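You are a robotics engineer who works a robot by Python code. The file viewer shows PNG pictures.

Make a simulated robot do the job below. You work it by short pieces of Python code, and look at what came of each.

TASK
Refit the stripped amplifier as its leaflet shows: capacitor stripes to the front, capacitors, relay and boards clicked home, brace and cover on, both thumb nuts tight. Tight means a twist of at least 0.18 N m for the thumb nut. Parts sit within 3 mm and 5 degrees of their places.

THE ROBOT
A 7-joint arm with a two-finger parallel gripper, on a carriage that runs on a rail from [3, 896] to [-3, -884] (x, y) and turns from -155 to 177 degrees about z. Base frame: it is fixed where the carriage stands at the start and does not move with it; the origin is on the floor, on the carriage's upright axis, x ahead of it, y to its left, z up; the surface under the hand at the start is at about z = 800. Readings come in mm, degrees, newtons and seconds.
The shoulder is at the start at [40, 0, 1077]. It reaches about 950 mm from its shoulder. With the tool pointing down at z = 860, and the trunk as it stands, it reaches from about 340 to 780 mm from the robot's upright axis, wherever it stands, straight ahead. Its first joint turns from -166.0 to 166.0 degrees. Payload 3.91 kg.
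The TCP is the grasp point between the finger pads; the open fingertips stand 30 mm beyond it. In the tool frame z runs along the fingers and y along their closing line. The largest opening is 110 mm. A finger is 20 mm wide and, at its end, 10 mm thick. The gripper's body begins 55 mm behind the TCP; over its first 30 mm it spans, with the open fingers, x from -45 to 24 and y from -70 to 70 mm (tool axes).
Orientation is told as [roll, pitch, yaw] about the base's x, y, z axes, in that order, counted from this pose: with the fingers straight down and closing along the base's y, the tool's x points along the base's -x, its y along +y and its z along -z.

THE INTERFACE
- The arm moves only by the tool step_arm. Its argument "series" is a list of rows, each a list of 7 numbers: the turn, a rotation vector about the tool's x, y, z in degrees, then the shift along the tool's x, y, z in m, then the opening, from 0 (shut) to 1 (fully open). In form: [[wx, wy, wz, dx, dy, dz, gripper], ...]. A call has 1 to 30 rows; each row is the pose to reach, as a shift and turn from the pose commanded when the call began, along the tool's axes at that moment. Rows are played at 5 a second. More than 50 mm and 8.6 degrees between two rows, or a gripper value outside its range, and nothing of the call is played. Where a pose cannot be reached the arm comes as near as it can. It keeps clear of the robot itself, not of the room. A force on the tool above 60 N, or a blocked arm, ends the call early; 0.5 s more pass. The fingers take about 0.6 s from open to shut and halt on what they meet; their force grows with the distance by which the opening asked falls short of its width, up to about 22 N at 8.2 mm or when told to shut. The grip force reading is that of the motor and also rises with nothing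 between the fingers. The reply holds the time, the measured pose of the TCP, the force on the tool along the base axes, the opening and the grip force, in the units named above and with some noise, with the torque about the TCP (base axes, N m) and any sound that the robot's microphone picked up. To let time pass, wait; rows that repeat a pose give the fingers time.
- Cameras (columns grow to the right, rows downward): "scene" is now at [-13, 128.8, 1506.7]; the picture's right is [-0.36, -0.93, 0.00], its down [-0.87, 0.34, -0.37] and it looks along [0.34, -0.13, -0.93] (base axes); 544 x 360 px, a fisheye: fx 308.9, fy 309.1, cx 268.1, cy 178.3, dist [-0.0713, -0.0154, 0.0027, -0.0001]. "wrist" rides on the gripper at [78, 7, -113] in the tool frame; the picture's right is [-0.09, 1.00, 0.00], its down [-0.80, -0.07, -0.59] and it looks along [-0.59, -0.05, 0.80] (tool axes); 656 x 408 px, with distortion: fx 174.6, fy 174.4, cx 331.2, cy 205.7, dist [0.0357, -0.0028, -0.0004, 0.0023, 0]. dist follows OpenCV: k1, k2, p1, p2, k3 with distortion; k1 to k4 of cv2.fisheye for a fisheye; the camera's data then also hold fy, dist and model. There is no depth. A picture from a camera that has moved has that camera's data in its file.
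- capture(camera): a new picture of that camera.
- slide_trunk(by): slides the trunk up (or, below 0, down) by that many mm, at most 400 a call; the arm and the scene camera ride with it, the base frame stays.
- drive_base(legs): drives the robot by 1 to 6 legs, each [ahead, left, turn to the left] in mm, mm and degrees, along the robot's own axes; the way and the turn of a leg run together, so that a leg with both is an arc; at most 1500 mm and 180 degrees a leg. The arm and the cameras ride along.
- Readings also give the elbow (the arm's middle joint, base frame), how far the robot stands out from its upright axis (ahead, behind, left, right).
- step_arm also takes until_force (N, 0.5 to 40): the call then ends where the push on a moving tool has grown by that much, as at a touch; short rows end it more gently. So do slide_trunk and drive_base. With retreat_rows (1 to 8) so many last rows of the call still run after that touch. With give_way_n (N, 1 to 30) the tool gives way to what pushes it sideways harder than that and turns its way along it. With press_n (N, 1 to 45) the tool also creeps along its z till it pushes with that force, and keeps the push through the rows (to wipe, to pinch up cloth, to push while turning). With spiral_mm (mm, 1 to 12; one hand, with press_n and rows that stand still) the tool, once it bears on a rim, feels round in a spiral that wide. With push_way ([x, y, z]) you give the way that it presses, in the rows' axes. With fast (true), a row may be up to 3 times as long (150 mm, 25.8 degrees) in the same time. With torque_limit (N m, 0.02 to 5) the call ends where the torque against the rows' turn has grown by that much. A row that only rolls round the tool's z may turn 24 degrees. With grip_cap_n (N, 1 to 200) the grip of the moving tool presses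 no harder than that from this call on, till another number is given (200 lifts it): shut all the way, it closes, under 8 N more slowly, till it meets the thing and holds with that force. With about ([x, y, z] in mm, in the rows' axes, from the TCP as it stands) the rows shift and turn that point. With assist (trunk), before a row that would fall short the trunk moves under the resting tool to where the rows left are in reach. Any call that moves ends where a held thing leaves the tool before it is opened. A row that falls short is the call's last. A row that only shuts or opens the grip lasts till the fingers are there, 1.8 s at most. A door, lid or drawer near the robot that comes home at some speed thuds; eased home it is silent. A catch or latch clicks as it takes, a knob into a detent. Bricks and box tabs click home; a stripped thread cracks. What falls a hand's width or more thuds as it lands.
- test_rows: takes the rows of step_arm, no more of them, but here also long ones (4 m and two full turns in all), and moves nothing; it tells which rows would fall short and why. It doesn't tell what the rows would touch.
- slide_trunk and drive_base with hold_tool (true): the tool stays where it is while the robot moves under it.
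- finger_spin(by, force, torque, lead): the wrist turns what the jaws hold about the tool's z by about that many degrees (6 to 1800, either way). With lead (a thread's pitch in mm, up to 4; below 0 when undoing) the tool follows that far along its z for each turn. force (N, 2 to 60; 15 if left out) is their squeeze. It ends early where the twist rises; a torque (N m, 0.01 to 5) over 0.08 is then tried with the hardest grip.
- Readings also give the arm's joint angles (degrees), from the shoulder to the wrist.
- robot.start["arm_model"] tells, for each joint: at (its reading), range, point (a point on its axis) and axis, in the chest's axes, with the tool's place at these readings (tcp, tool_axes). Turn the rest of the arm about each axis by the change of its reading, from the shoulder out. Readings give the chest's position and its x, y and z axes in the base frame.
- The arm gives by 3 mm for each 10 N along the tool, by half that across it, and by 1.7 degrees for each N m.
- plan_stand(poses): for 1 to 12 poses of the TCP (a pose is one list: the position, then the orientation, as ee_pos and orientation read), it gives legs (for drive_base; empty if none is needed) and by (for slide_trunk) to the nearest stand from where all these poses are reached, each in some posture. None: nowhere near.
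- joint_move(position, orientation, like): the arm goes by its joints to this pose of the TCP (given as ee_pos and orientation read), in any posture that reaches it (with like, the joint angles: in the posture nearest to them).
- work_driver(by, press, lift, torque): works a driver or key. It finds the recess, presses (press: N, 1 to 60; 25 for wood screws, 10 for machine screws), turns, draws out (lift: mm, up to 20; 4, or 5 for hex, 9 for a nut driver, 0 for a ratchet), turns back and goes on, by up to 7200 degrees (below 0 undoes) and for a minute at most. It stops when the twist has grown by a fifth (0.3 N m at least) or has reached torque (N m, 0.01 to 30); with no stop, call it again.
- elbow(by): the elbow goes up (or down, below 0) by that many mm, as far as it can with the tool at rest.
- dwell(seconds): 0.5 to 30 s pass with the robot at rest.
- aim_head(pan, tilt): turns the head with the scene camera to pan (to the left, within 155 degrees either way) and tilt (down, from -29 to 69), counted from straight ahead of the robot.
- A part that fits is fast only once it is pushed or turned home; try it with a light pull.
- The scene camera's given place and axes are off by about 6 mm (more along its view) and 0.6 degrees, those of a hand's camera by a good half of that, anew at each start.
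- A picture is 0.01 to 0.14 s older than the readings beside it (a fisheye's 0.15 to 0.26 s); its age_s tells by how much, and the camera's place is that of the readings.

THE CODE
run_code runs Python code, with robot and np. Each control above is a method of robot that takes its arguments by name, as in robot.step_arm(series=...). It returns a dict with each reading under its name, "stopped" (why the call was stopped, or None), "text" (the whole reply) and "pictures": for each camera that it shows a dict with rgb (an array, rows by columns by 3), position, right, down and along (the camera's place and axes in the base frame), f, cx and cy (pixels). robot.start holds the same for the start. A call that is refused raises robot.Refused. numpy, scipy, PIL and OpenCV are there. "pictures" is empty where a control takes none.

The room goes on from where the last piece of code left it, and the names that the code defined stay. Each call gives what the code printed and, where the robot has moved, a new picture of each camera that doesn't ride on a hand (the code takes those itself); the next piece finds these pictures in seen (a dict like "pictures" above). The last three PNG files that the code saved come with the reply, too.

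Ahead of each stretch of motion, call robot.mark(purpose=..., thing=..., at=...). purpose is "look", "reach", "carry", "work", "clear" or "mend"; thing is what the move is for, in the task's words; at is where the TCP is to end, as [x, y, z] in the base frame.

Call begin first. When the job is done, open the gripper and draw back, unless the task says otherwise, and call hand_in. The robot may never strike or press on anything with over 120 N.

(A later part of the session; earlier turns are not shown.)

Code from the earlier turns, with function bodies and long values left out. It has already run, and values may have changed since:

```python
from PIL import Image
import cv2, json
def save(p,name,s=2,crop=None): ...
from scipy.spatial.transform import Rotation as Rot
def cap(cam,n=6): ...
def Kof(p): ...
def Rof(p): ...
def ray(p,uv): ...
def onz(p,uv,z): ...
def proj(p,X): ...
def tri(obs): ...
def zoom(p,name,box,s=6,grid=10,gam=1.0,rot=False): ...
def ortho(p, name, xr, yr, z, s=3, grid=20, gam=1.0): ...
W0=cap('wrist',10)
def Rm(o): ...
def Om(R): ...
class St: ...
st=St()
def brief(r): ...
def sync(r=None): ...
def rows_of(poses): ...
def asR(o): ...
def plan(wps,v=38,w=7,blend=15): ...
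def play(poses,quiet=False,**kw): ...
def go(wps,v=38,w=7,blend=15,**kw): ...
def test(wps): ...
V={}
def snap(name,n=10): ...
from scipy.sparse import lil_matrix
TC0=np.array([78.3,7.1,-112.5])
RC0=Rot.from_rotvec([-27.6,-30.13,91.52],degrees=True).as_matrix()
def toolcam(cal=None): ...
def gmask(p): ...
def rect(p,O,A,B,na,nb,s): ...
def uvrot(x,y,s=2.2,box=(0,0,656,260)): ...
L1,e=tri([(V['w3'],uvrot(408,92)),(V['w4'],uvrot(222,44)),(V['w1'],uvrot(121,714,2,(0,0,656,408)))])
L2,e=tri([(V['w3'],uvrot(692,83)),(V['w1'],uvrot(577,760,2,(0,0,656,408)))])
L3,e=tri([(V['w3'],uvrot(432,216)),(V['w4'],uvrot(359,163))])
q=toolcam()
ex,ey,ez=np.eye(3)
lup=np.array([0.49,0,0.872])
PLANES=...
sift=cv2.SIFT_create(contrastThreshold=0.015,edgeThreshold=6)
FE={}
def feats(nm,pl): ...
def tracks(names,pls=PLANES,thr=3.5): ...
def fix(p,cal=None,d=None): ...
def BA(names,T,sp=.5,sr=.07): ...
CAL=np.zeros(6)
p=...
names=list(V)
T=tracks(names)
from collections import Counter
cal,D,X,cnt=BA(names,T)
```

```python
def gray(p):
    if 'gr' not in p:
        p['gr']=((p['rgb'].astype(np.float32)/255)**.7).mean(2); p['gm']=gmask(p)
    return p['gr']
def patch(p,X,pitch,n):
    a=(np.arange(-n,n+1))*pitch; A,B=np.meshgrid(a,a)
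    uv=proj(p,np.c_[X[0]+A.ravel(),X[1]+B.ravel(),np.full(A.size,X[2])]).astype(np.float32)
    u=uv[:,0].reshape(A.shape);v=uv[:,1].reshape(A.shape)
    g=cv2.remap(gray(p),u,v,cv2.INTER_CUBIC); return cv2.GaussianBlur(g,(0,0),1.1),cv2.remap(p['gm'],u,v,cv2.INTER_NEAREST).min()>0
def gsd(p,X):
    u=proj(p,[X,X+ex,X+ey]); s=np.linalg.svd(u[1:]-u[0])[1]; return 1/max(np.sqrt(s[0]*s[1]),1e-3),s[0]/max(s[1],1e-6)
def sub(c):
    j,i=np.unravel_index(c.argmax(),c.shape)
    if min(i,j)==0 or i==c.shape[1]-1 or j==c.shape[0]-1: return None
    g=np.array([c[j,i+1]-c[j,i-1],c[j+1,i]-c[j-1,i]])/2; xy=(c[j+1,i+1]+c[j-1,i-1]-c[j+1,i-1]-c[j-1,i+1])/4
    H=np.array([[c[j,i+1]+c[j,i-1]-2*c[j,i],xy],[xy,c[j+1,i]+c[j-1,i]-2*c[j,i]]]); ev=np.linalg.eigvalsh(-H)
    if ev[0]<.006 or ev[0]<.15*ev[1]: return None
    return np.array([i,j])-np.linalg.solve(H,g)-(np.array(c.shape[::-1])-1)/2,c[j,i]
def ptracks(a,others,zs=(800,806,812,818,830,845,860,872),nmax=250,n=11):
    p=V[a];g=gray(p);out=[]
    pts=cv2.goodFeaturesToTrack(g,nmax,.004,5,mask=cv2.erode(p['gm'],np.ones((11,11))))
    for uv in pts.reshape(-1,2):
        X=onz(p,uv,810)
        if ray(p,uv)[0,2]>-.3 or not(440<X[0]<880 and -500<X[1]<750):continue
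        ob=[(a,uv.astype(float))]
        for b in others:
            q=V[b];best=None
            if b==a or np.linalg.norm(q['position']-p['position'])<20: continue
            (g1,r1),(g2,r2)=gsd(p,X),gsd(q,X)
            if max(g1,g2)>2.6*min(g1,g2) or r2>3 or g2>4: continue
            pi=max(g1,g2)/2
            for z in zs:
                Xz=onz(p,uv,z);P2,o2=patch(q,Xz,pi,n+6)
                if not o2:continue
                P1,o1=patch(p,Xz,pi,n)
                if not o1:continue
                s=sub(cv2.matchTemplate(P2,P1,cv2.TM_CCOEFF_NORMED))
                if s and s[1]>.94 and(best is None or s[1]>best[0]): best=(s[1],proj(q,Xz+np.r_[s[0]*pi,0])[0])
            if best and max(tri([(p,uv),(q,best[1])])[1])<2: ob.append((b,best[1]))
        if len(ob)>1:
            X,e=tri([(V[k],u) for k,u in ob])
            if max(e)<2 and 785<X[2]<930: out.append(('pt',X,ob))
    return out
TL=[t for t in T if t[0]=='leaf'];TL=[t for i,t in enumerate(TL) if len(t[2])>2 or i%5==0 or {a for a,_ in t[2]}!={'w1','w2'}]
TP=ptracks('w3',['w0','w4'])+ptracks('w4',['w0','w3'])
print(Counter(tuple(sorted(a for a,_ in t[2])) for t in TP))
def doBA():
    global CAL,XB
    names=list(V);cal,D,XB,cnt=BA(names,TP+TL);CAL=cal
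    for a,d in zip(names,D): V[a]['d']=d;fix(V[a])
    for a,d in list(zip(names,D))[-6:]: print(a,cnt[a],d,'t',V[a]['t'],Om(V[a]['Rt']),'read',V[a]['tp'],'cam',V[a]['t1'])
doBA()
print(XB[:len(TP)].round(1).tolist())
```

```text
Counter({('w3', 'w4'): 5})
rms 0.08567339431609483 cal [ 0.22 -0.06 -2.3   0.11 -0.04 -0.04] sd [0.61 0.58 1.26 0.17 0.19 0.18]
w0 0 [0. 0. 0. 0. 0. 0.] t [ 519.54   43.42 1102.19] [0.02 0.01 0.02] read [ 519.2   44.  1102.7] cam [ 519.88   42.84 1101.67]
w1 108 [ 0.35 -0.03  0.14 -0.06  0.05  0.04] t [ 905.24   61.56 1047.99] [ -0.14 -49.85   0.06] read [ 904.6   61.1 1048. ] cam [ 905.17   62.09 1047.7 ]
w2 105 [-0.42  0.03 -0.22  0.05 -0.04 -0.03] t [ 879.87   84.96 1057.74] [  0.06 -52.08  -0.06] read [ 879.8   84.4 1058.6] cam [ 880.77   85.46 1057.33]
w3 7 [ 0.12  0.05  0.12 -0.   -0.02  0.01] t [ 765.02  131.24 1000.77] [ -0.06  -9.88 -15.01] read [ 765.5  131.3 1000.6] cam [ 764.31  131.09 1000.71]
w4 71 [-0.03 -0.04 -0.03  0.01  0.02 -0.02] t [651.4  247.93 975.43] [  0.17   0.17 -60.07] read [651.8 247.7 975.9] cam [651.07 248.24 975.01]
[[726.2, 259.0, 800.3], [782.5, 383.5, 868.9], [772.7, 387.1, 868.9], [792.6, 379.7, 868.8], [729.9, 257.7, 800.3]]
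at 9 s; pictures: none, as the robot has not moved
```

```python
import inspect
def sub(c):
    j,i=np.unravel_index(c.argmax(),c.shape)
    if min(i,j)==0 or i==c.shape[1]-1 or j==c.shape[0]-1: return None
    g=np.array([c[j,i+1]-c[j,i-1],c[j+1,i]-c[j-1,i]])/2; xy=(c[j+1,i+1]+c[j-1,i-1]-c[j+1,i-1]-c[j-1,i+1])/4
    H=np.array([[c[j,i+1]+c[j,i-1]-2*c[j,i],xy],[xy,c[j+1,i]+c[j-1,i]-2*c[j,i]]]); ev=np.linalg.eigvalsh(-H)
    if ev[0]<.002 or ev[0]<.08*ev[1]: return None
    return np.array([i,j])-np.linalg.solve(H,g)-(np.array(c.shape[::-1])-1)/2,c[j,i]
for a in ['w0','w3','w4']:
    p=V[a];pts=cv2.goodFeaturesToTrack(gray(p),250,.004,5,mask=cv2.erode(p['gm'],np.ones((11,11)))).reshape(-1,2);X=onz(p,pts,810)
    print(a,len(pts),((X[:,0]>440)&(X[:,0]<880)).sum(),gsd(p,np.array([650,0,810.])))
X=np.array([532.,17.6,805]);P1,o=patch(V['w4'],X,1.1,11);P2,o2=patch(V['w0'],X,1.1,17);print(o,o2,sub(cv2.matchTemplate(P2,P1,cv2.TM_CCOEFF_NORMED)))
A=ortho(V['w0'],None,(440,860),(-270,200),808,1.5,50,.7);B=ortho(V['w3'],None,(440,860),(-270,200),808,1.5,50,.7)
Image.fromarray(np.hstack([A,B])).save('a.png')
Image.fromarray(V['w0']['gm']).save('b.png')
```

```text
w0 250 133 (np.float64(2.743376818551788), np.float64(1.124813344036454))
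w3 250 157 (np.float64(1.0572459852843925), np.float64(1.7805890497061467))
w4 250 131 (np.float64(2.7744289071773895), np.float64(1.504001010530958))
False True (array([ 3.42, -0.44]), np.float32(0.8237584))
at 9 s; pictures: a.png, b.png
```

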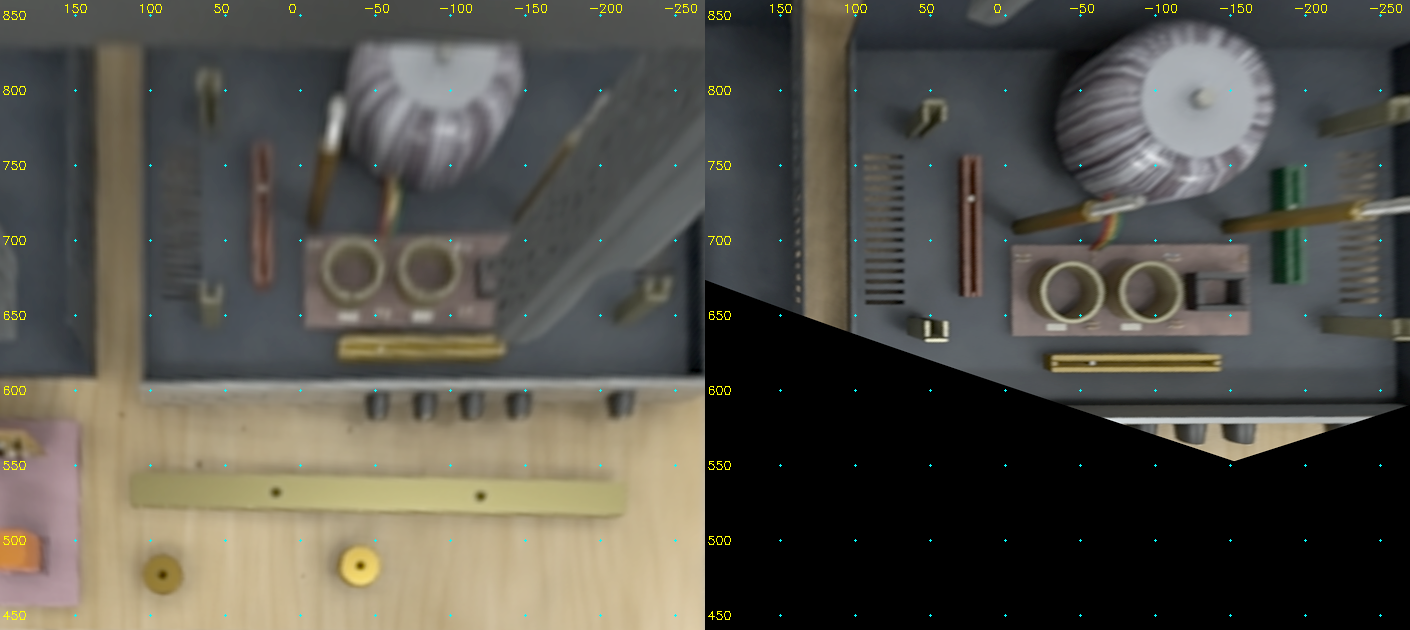

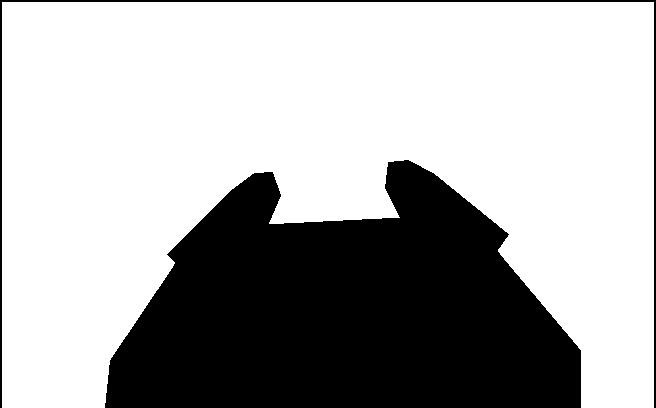

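```python
def tz(*obs):
    return tri([(V[a],proj(V[a],X)[0]) for a,X in obs])
print(tz(('w0',(665,59,808)),('w3',(640,45.5,808))),tz(('w0',(808,60,808)),('w3',(787,47,808))))
print('studs',tz(('w0',(795,-24,808)),('w3',(725,-90,808))),tz(('w0',(765,-19,808)),('w3',(719,-57,808))))
ortho(V['w4'],'a.png',(590,710),(180,330),868.5,8,10,.8)
A=ortho(V['w3'],None,(620,800),(30,100),846,6,10,.6);B=ortho(V['w3'],None,(620,800),(-240,-170),846,6,10,.6)
Image.fromarray(np.hstack([A,B])).save('b.png')
```

```text
(array([644.59,  59.07, 844.03]), [0.43, 1.2]) (array([773.99,  60.13, 844.25]), [0.52, 0.99])
studs (array([708.12,  -5.28, 907.1 ]), [0.44, 0.94]) (array([709.03,  -6.37, 877.  ]), [0.53, 1.09])
at 9 s; pictures: a.png, b.png
```

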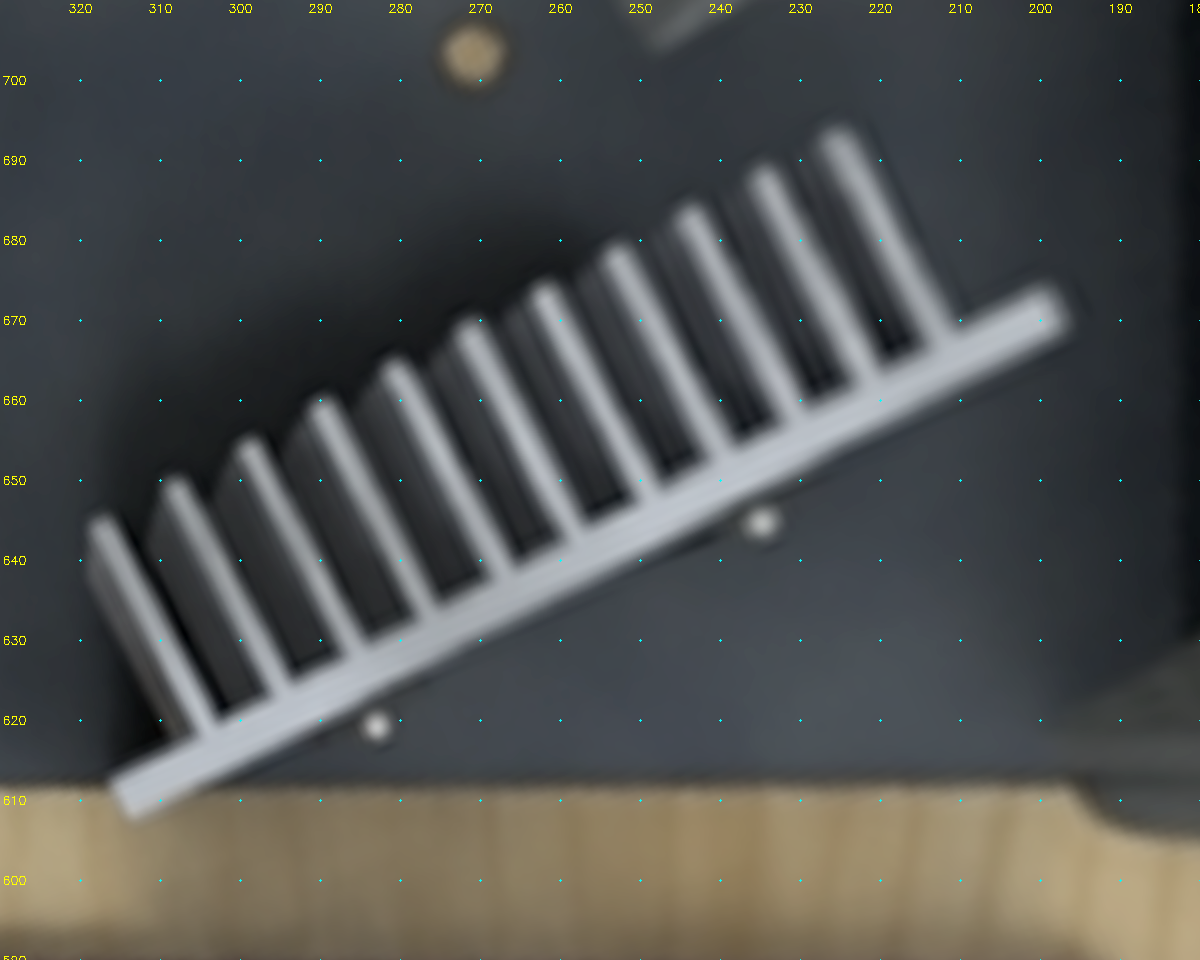

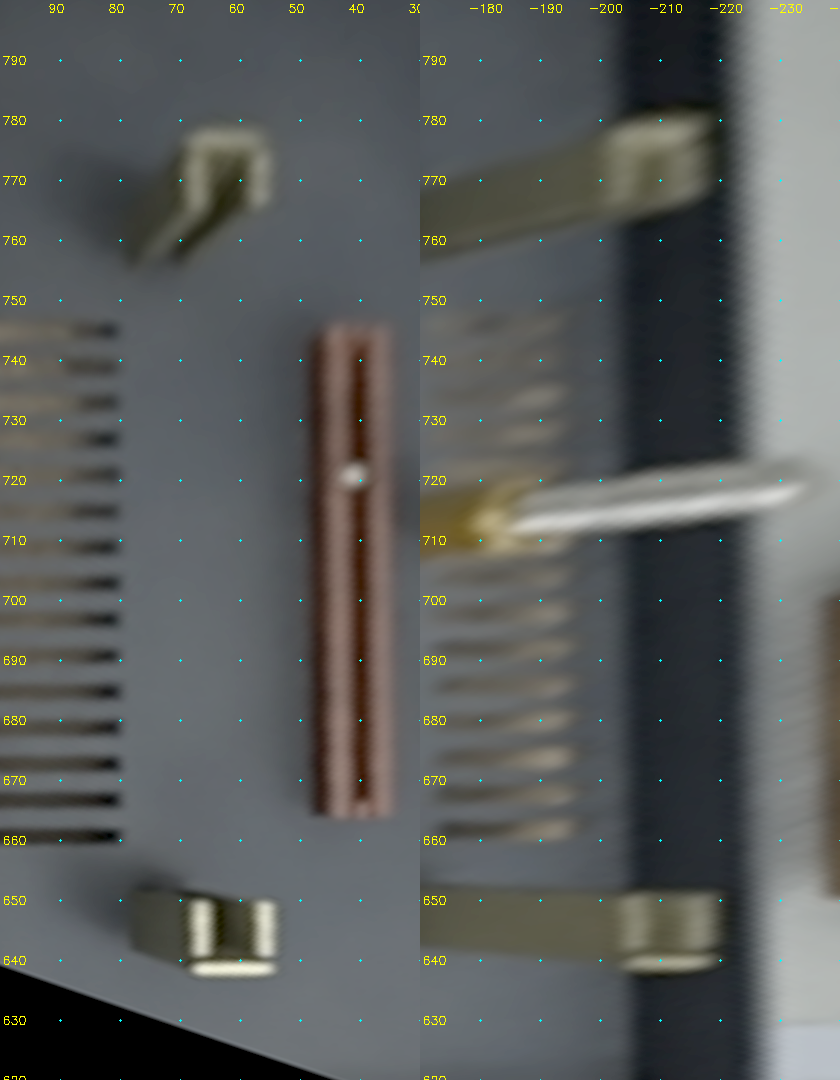

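```python
robot.mark(purpose="reach", thing="heat sink", at=[654.2,263.5,865])
go([([654.2,263.5,912],[0,0,-62.2],58),([654.2,263.5,865],None,None)],v=30)
p=snap('w5'); zoom(p,'a.png',(0,0,656,260),2.2,0,rot=True,gam=.75)
ortho(p,'b.png',(590,710),(180,330),868.5,6,10,.8)
print(p['t'],p['t1'])
```

```text
t 10.7 pos [653.1, 261.0, 864.2] ori [-0.2, 0.1, -62.2] F [-0.1, -0.6, -0.5] T [-0.02, 0.0, -0.02] open 59.2 gf 0.1 stopped None
    joint angles: [-27.7, 59.7, -9.0, 64.2, 9.4, 56.9, 80.2]
    joints allow a turn about the tool's z of: [110.0, -280.0]
[653.56 260.9  865.02] [654.03 260.8  865.84]
at 11 s; pictures: scene, a.png, b.png
```

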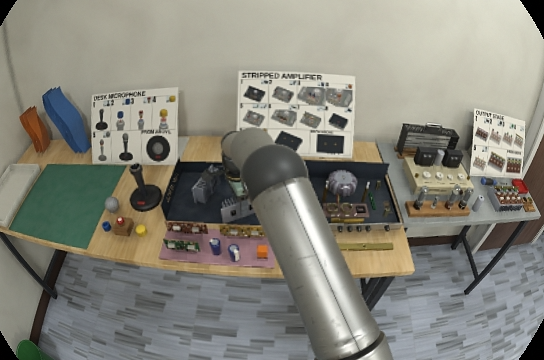

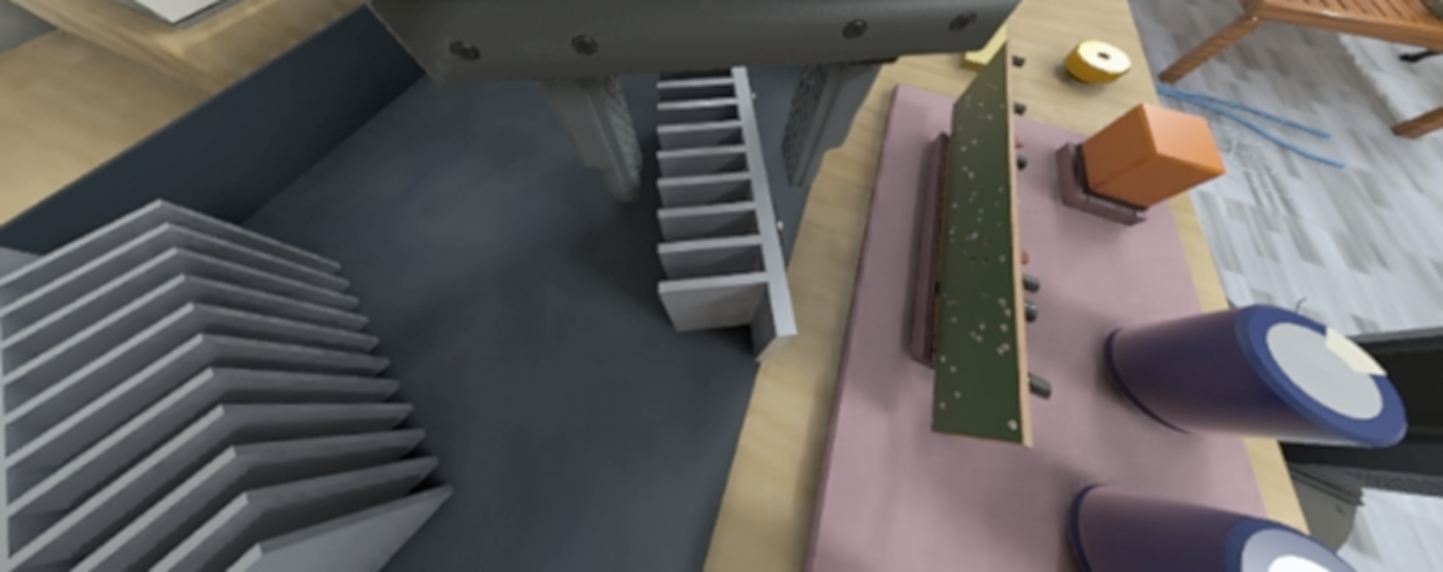

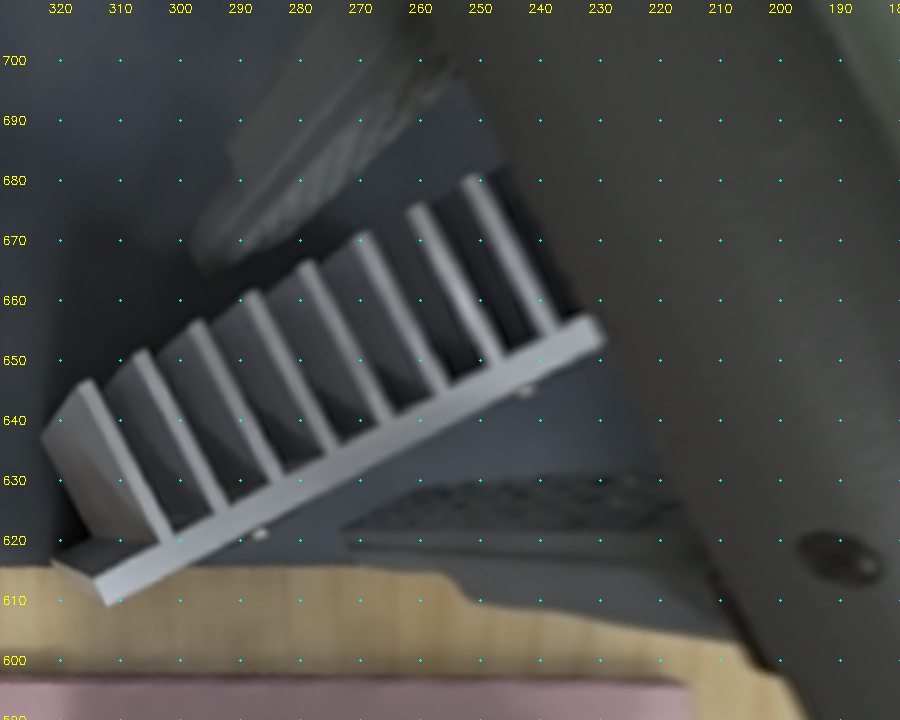

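```python
TP=ptracks('w3',['w0','w4','w5'])+ptracks('w4',['w0','w3','w5'],zs=(800,806,812,830,845,860,868),nmax=400)
print(Counter(tuple(sorted(a for a,_ in t[2])) for t in TP))
doBA()
print(XB[:len(TP)].round(1).tolist())
def grip(g,n=1,**kw): return play([(st.p,st.R,g)]*n,**kw)
grip(0)
p=snap('w5b'); ortho(p,'b.png',(590,710),(180,330),868,6,10,.8); G5=V.pop('w5b')
```

```text
Counter({('w4', 'w5'): 16, ('w3', 'w4'): 11, ('w0', 'w4', 'w5'): 1})
rms 0.14829161546588723 cal [-0.47 -0.56 -1.31  0.04  0.14 -0.09] sd [0.55 0.5  1.14 0.15 0.16 0.16]
w0 1 [-0.14  0.29  0.01  0.03  0.02 -0.  ] t [ 519.4    43.71 1102.2 ] [0.05 0.02 0.02] read [ 519.2   44.  1102.7] cam [ 519.88   42.84 1101.67]
w1 108 [ 0.31  0.04  0.24 -0.06  0.04  0.03] t [ 905.2    61.63 1048.09] [ -0.14 -49.85   0.06] read [ 904.6   61.1 1048. ] cam [ 905.17   62.09 1047.7 ]
w2 105 [-0.49 -0.03 -0.19  0.05 -0.04 -0.02] t [ 879.79   84.9  1057.78] [  0.06 -52.08  -0.05] read [ 879.8   84.4 1058.6] cam [ 880.77   85.46 1057.33]
w3 13 [ 0.25  0.09  0.06 -0.02 -0.05  0.04] t [ 765.16  131.28 1000.71] [ -0.08  -9.9  -14.97] read [ 765.5  131.3 1000.6] cam [ 764.31  131.09 1000.71]
w4 94 [ 0.53 -0.51  0.3  -0.04  0.03  0.01] t [651.96 247.46 975.75] [  0.14   0.13 -60.04] read [651.8 247.7 975.9] cam [651.07 248.24 975.01]
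w5 17 [-0.5   0.2  -0.4   0.06 -0.   -0.05] t [653.06 261.1  864.62] [ -0.11   0.16 -62.22] read [653.1 261.  864.2] cam [654.03 260.8  865.84]
[[791.6, 378.5, 869.6], [772.4, 385.1, 869.7], [781.8, 381.8, 869.7], [762.8, 389.0, 869.7], [675.0, 138.7, 817.8], [726.9, 258.1, 801.5], [622.2, 301.5, 870.9], [653.0, 242.2, 839.2], [664.1, 292.5, 809.6], [627.5, 291.9, 869.9], [649.1, 307.0, 869.9], [624.8, 295.8, 870.3], [619.4, 305.0, 871.2], [557.6, 189.0, 816.6], [782.4, 382.2, 869.6], [772.6, 385.7, 869.6], [792.5, 378.4, 869.5], [490.3, 91.3, 813.6], [730.6, 256.9, 801.5], [791.9, 349.3, 867.6], [683.7, 134.4, 817.1], [469.4, 104.3, 812.9], [556.8, 287.2, 862.1], [704.3, 381.2, 800.2], [725.1, 374.9, 799.3], [556.9, 281.5, 861.7], [642.7, 311.0, 870.6], [490.1, 91.3, 798.5]]
t 11.7 pos [653.3, 261.2, 864.1] ori [-0.2, 0.1, -62.2] F [-0.1, 0.1, -0.3] T [-0.02, 0.03, 0.02] open 34.4 gf 22.0 stopped None
    mean force: [0.27, -0.13, -0.25]
    joint angles: [-27.7, 59.8, -9.0, 64.0, 9.4, 57.0, 80.2]
    joints allow a turn about the tool's z of: [110.0, -280.0]
at 12 s; pictures: scene, b.png
```

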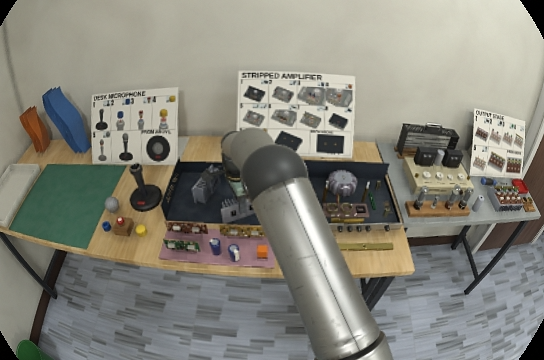

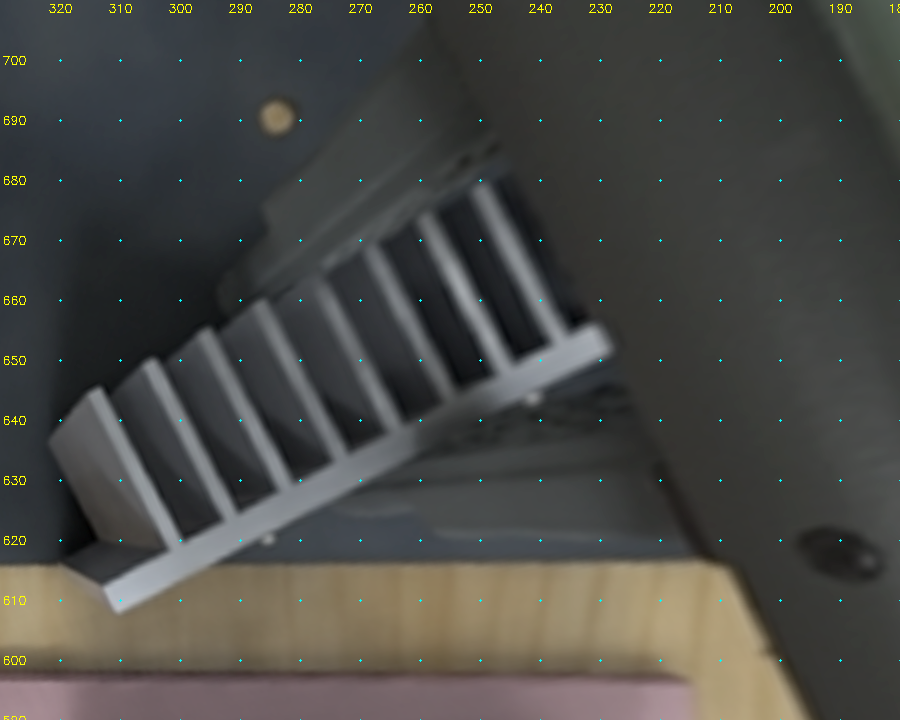

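```python
robot.mark(purpose="carry", thing="heat sink", at=[707.5,75.3,872])
go([([654,262,935],[0,0,-60],None),([668,225,968],[0,0,-45],None),([702,100,968],[0,0,-4],None),([707.5,75.3,952],[0,0,0],None),([707.5,75.3,916],None,None)],v=32,blend=25)
p=snap('w6'); zoom(p,'a.png',(0,0,656,260),2.2,0,rot=True,gam=.75)
A=ortho(p,None,(620,800),(30,110),845,6,10,.6);B=ortho(p,None,(620,800),(30,110),p['t'][2]+5.5,6,10,.6)
Image.fromarray(np.hstack([A,B])).save('b.png');print(p['t'],p['position'])
```

```text
t 15.0 pos [706.4, 74.6, 916.5] ori [0.0, 0.0, 0.1] F [-0.5, 0.5, -2.5] T [0.03, 0.02, 0.04] open 34.4 gf 22.3 stopped None
    joint angles: [-5.1, 55.9, 2.6, 62.4, -2.3, 61.8, 7.5]
    joints allow a turn about the tool's z of: [190.0, -200.0]
[706.41  74.71 916.43] [ 628.67   81.17 1030.31]
at 15 s; pictures: scene, a.png, b.png
```

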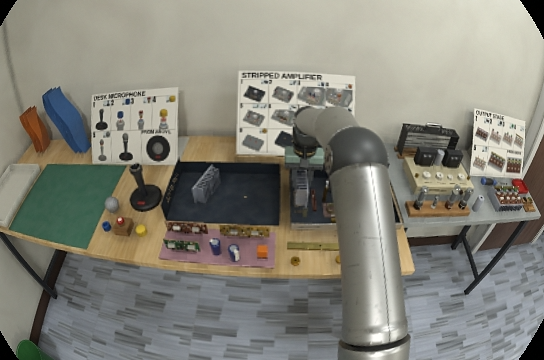

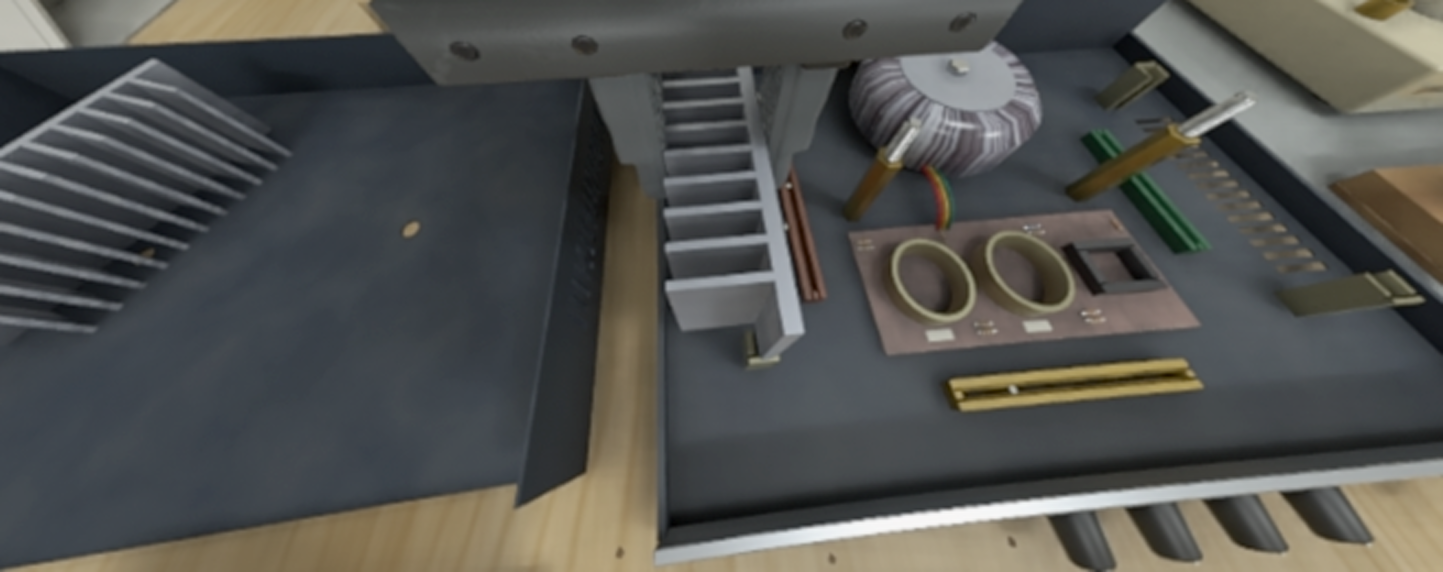

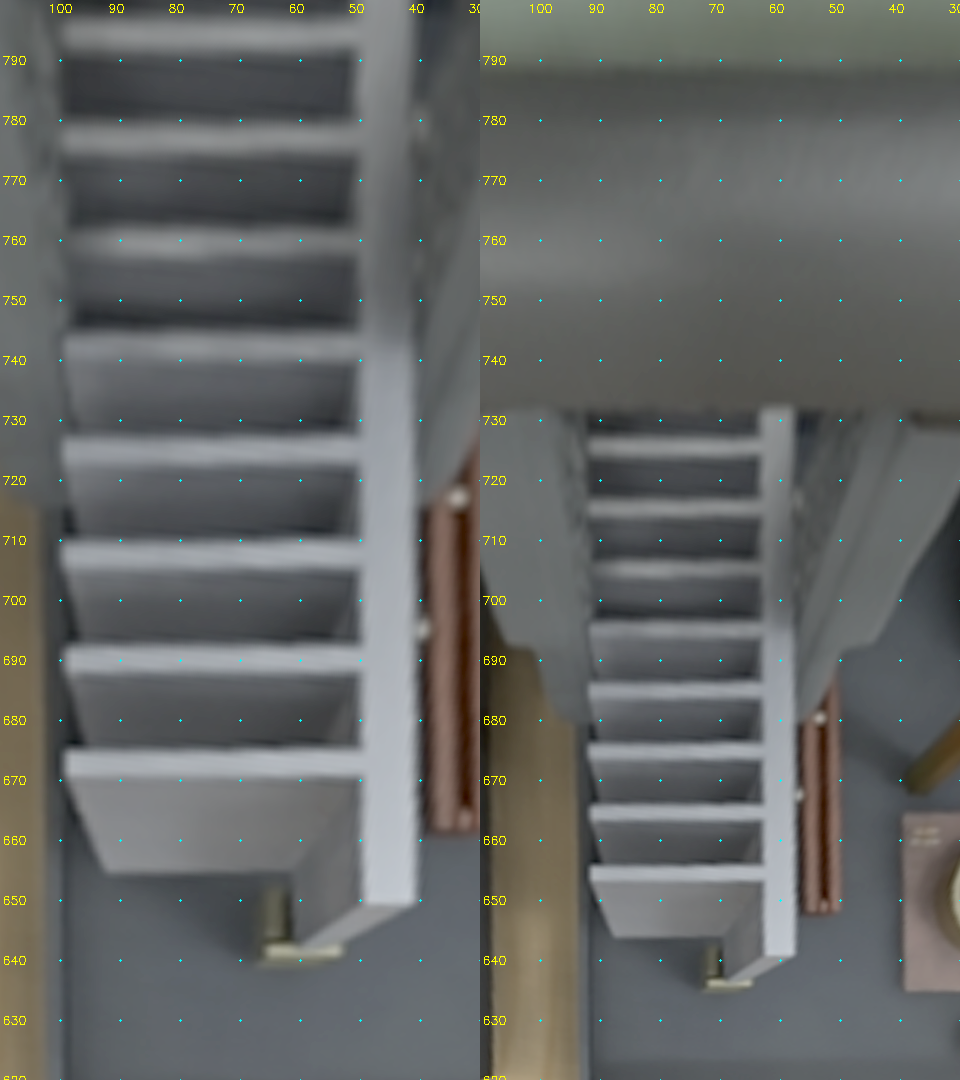

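```python
def holdmask(p,box):
    X=[(x,y,z) for x in box[0] for y in box[1] for z in box[2]]
    m=np.full((408,656),255,np.uint8); cv2.fillConvexPoly(m,cv2.convexHull(proj(toolcam(),X).astype(np.int32)),0); p['mask']=m; p.pop('gr',None)
holdmask(V['w6'],((-60,68),(-22,20),(-8,66)))
t6=ptracks('w6',['w0','w3','w4','w5'],zs=(800,806,812,818,824,830,845,860,870),nmax=400);print(Counter(tuple(sorted(a for a,_ in t[2])) for t in t6))
TP+=t6;doBA()
print(XB[len(TP)-len(t6):len(TP)].round(1).tolist())
def multi(name,views,xr,yr,z,s,grid=10,gam=.65,ax=1):
    zs=z if np.ndim(z) else [z]*len(views)
    Image.fromarray(np.concatenate([ortho(V[v] if isinstance(v,str) else v,None,xr,yr,zz,s,grid,gam) for v,zz in zip(views,zs)],ax)).save(name)
multi('a.png',['w3','w6','w6'],(625,665),(40,80),[845,845,853],11)
multi('b.png',['w3','w6'],(625,790),(-235,-170),845,6)
```

```text
Counter({('w3', 'w6'): 88, ('w3', 'w4', 'w6'): 3, ('w4', 'w6'): 3})
rms 0.2088345872115093 cal [-0.48 -0.41 -1.68  0.01  0.12 -0.19] sd [0.53 0.43 0.9  0.12 0.13 0.12]
w1 108 [ 0.25  0.04  0.36 -0.04  0.05  0.04] t [ 905.14   61.63 1048.21] [ -0.11 -49.85   0.04] read [ 904.6   61.1 1048. ] cam [ 905.17   62.09 1047.7 ]
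w2 105 [-0.59  0.1  -0.1   0.06 -0.05 -0.02] t [ 879.7    85.03 1057.87] [  0.07 -52.09  -0.06] read [ 879.8   84.4 1058.6] cam [ 880.77   85.46 1057.33]
w3 104 [ 0.51 -0.9   0.18  0.02 -0.08  0.16] t [ 765.41  130.29 1000.83] [ -0.03  -9.93 -14.86] read [ 765.5  131.3 1000.6] cam [ 764.31  131.09 1000.71]
w4 100 [ 0.25 -0.55  0.19 -0.07  0.01  0.02] t [651.68 247.42 975.64] [  0.13   0.1  -60.03] read [651.8 247.7 975.9] cam [651.07 248.24 975.01]
w5 17 [-0.86  0.48 -0.81  0.05  0.01  0.01] t [652.7  261.38 864.21] [ -0.13   0.16 -62.16] read [653.1 261.  864.2] cam [654.03 260.8  865.84]
w6 94 [ 0.12  1.38  0.39 -0.04  0.05 -0.18] t [706.53  76.09 916.82] [-0.04  0.09 -0.12] read [706.4  74.6 916.5] cam [706.41  74.82 916.37]
[[592.7, -107.0, 844.6], [625.8, -48.0, 828.0], [629.1, -20.3, 827.6], [623.8, -21.4, 827.8], [623.1, -43.1, 827.3], [822.5, -240.1, 837.3], [645.6, -79.0, 821.5], [648.1, -68.8, 821.5], [770.8, -210.8, 849.4], [726.9, 255.9, 803.2], [621.2, -123.1, 828.1], [782.0, 381.1, 868.7], [647.7, -21.7, 821.3], [731.9, 251.5, 803.3], [791.8, 378.0, 868.8], [754.5, -45.7, 865.2], [628.1, -123.1, 827.6], [726.3, -87.5, 856.6], [655.5, -214.2, 849.2], [771.6, 385.0, 868.6], [659.0, -111.1, 825.4], [624.4, -119.5, 827.9], [654.3, -200.4, 850.6], [736.2, -100.9, 861.0], [670.9, -166.0, 866.5], [679.7, -105.9, 824.5], [697.4, -167.3, 865.1], [811.9, 372.8, 869.0], [802.3, 374.6, 868.9], [593.0, -128.0, 844.0], [763.2, -202.0, 846.8], [676.1, -167.2, 865.2], [675.5, -127.5, 829.6], [676.4, -172.5, 820.3], [742.4, -82.8, 866.8], [688.2, -170.7, 862.8], [781.7, -210.8, 849.9], [663.6, -132.3, 829.8], [678.5, -177.0, 823.4], [619.7, -17.5, 827.6], [682.4, -168.2, 864.5], [643.2, -147.4, 821.8], [694.3, -172.4, 861.5], [697.6, 0.3, 819.5], [655.9, -23.6, 832.1], [706.2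, -140.8, 847.3], [710.1, -302.4, 807.2], [748.3, -169.8, 821.8], [679.1, -114.9, 824.3], [657.4, -71.0, 831.5], [746.5, -175.4, 823.8], [653.9, -203.7, 851.2], [677.2, -134.2, 829.8], [704.6, -138.4, 843.4], [663.0, -125.5, 829.7], [834.8, -266.6, 848.9], [750.7, -106.9, 863.2], [641.4, -0.1, 821.9], [658.4, -140.0, 828.5], [688.5, -9.1, 822.7], [687.9, -0.5, 822.8], [780.9, 384.9, 868.8], [817.3, -230.1, 828.2], [682.6, -137.3, 829.6], [675.7, -166.4, 820.0], [797.8, 376.3, 868.9], [686.3, -134.5, 829.5], [654.7, -33.7, 835.7], [767.0, -372.7, 800.4], [654.3, -78.4, 835.7], [698.4, -146.8, 821.3], [769.2, 387.5, 868.7], [704.9, -135.8, 857.9], [714.6, -132.8, 821.1], [660.3, -44.5, 836.4], [787.6, 379.6, 868.8], [713.1, -311.1, 820.1], [767.6, -193.4, 822.3], [765.8, -198.2, 823.9], [659.5, -88.9, 834.8], [730.5, -96.7, 855.6], [643.9, -193.8, 823.0], [683.4, -66.1, 835.9], [683.4, -102.5, 824.2], [673.4, -56.2, 835.7], [711.9, -274.3, 819.3], [776.1, -377.2, 798.6], [580.3, -121.1, 833.3], [705.8, -132.4, 822.4], [666.3, -96.0, 833.0], [706.5, -1.4, 819.4], [686.2, -31.4, 835.1], [680.5, -58.8, 835.9], [683.4, -19.6, 836.6]]
at 15 s; pictures: a.png, b.png
```

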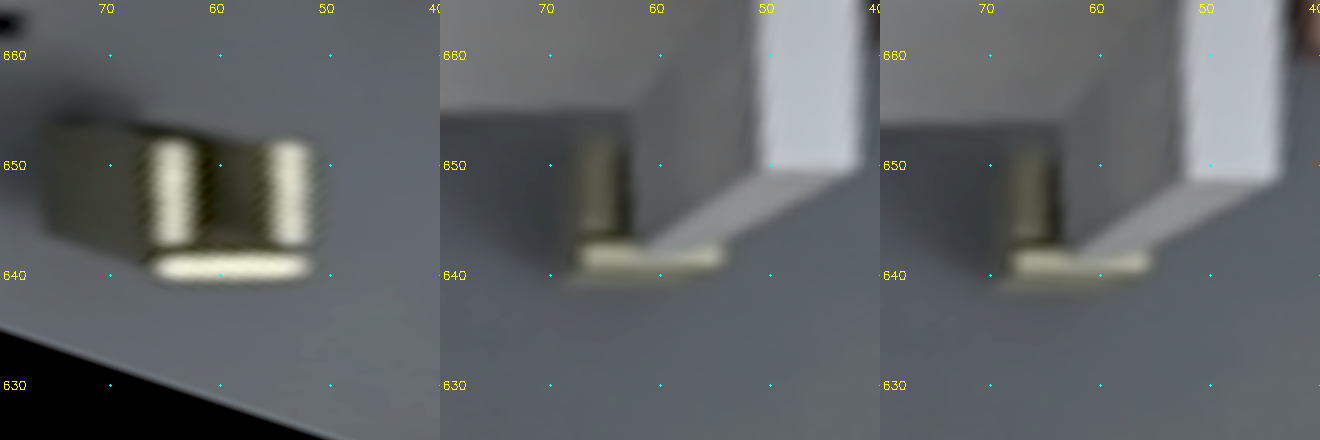

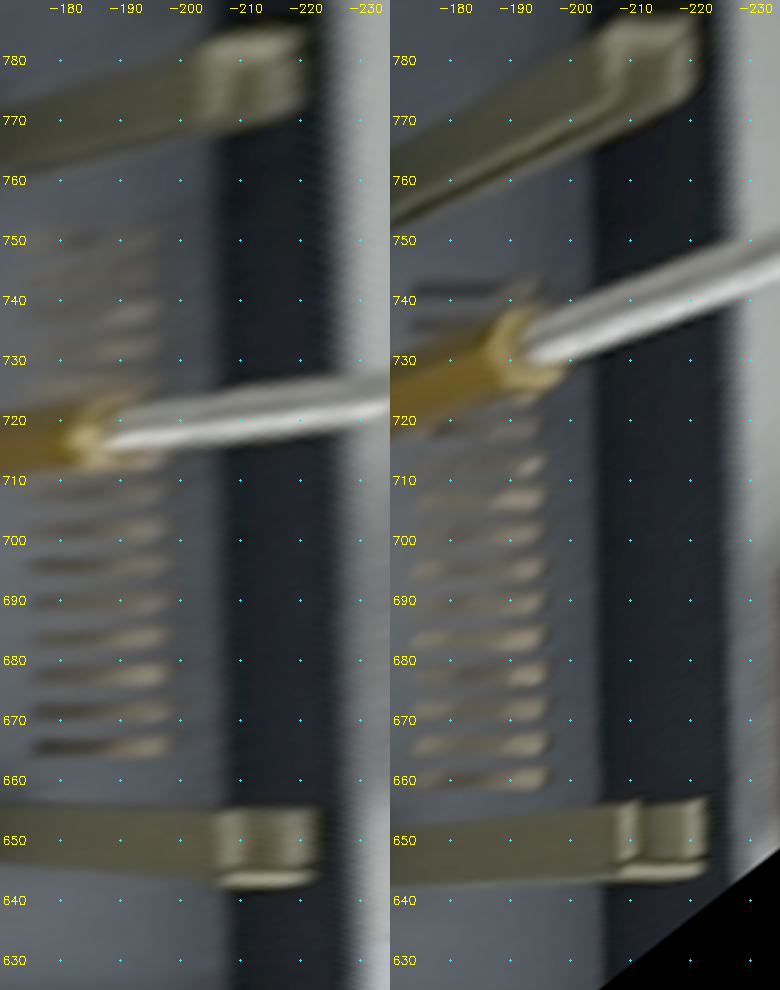

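```python
robot.mark(purpose="carry", thing="heat sink", at=[709.3,76.3,881])
R=Rm([0,0,.5])
r=play([(np.array([709.3,76.3,z]),R,0) for z in (914,910,906,901,896,891,886,882,879,877)],until_force=6)
p=snap('tmp');V.pop('tmp');zoom(p,'a.png',(180,20,480,240),4,0,rot=True,gam=.7)
```

```text
t 16.4 pos [708.4, 74.1, 908.8] ori [0.0, 0.1, 0.6] F [0.5, 0.5, -2.8] T [0.0, -0.06, -0.01] open 34.4 gf 22.1 stopped stopped in row 5: the force on the tool changed by as much as was asked; the commanded pose now lies on the row's line, as far along as the tool got
    joint angles: [-5.0, 56.9, 2.7, 61.9, -2.4, 61.3, 7.1]
    joints allow a turn about the tool's z of: [190.0, -200.0]
    stopped in row 5: the force on the tool changed by as much as was asked; the commanded pose now lies on the row's line, as far along as the tool got
at 16 s; pictures: scene, a.png
```

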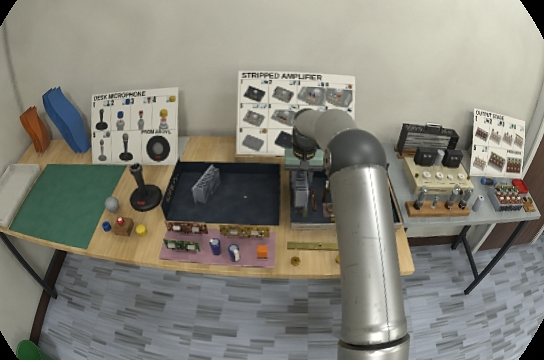

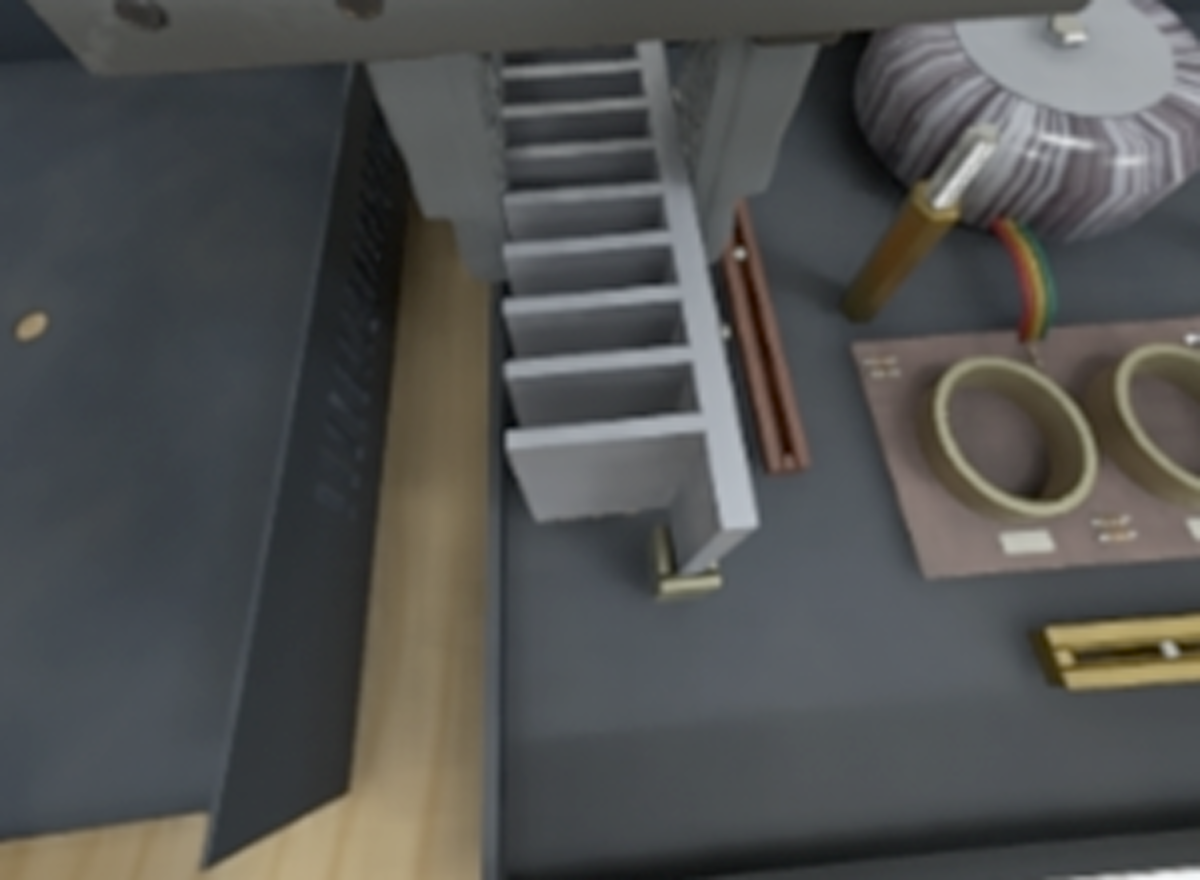

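```python
print(p['t'],p['t1'])
multi('a.png',[p,p],(625,665),(40,80),[846,p['t'][2]+5.5],15,5,.5)
multi('b.png',['w6',p],(630,735),(45,100),[V['w6']['t'][2]+5.5,p['t'][2]+5.5],9,5,.8)
```

```text
[708.43  74.67 908.5 ] [708.45  75.23 908.21]
at 16 s; pictures: a.png, b.png
```

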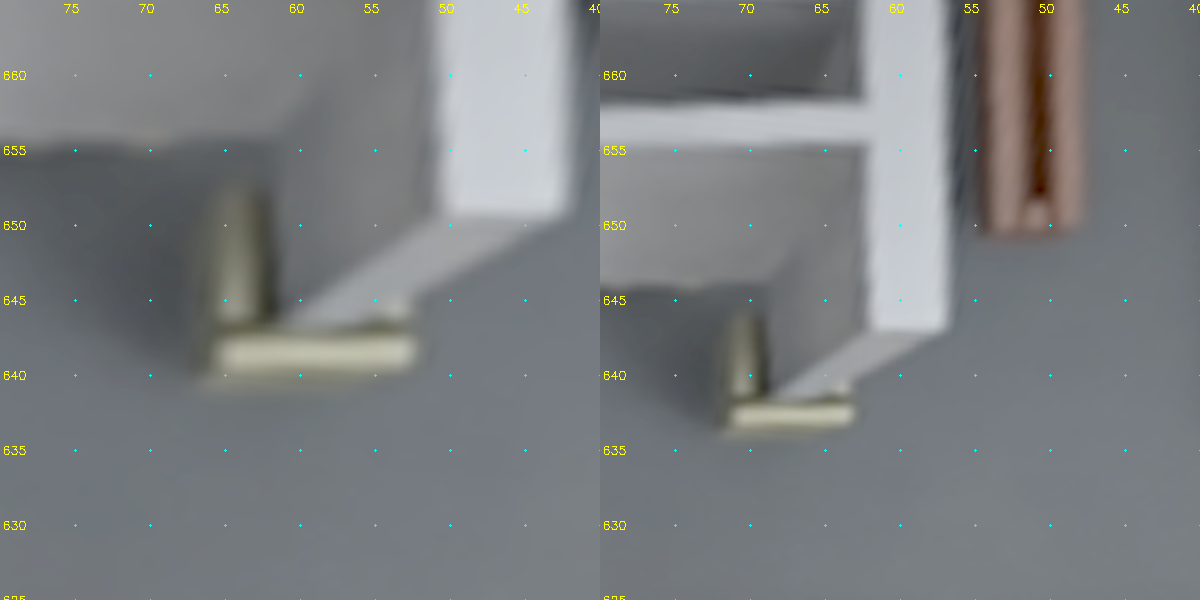

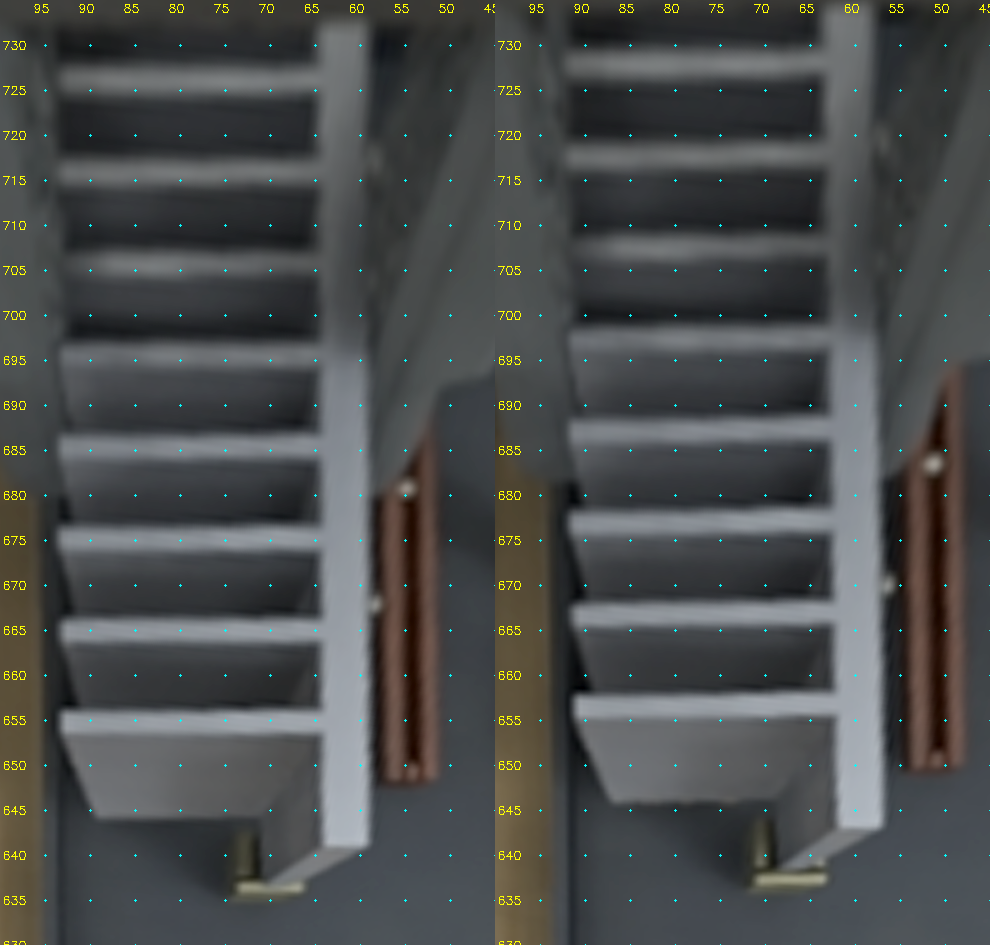

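```python
A=np.vstack([ortho(V['w3'],None,(755,790),(40,80),848,14,5,.55),ortho(V['w3'],None,(630,665),(40,80),848,14,5,.55)])
B=np.vstack([ortho(V['w6'],None,(755,790),(-230,-190),848,14,5,.55),ortho(V['w6'],None,(630,665),(-230,-190),848,14,5,.55)])
Image.fromarray(np.hstack([A,B])).save('a.png')
multi('b.png',['w3','w6'],(605,770),(-200,50),828,3.6,10,.7,0)
```

```text
at 16 s; pictures: a.png, b.png
```

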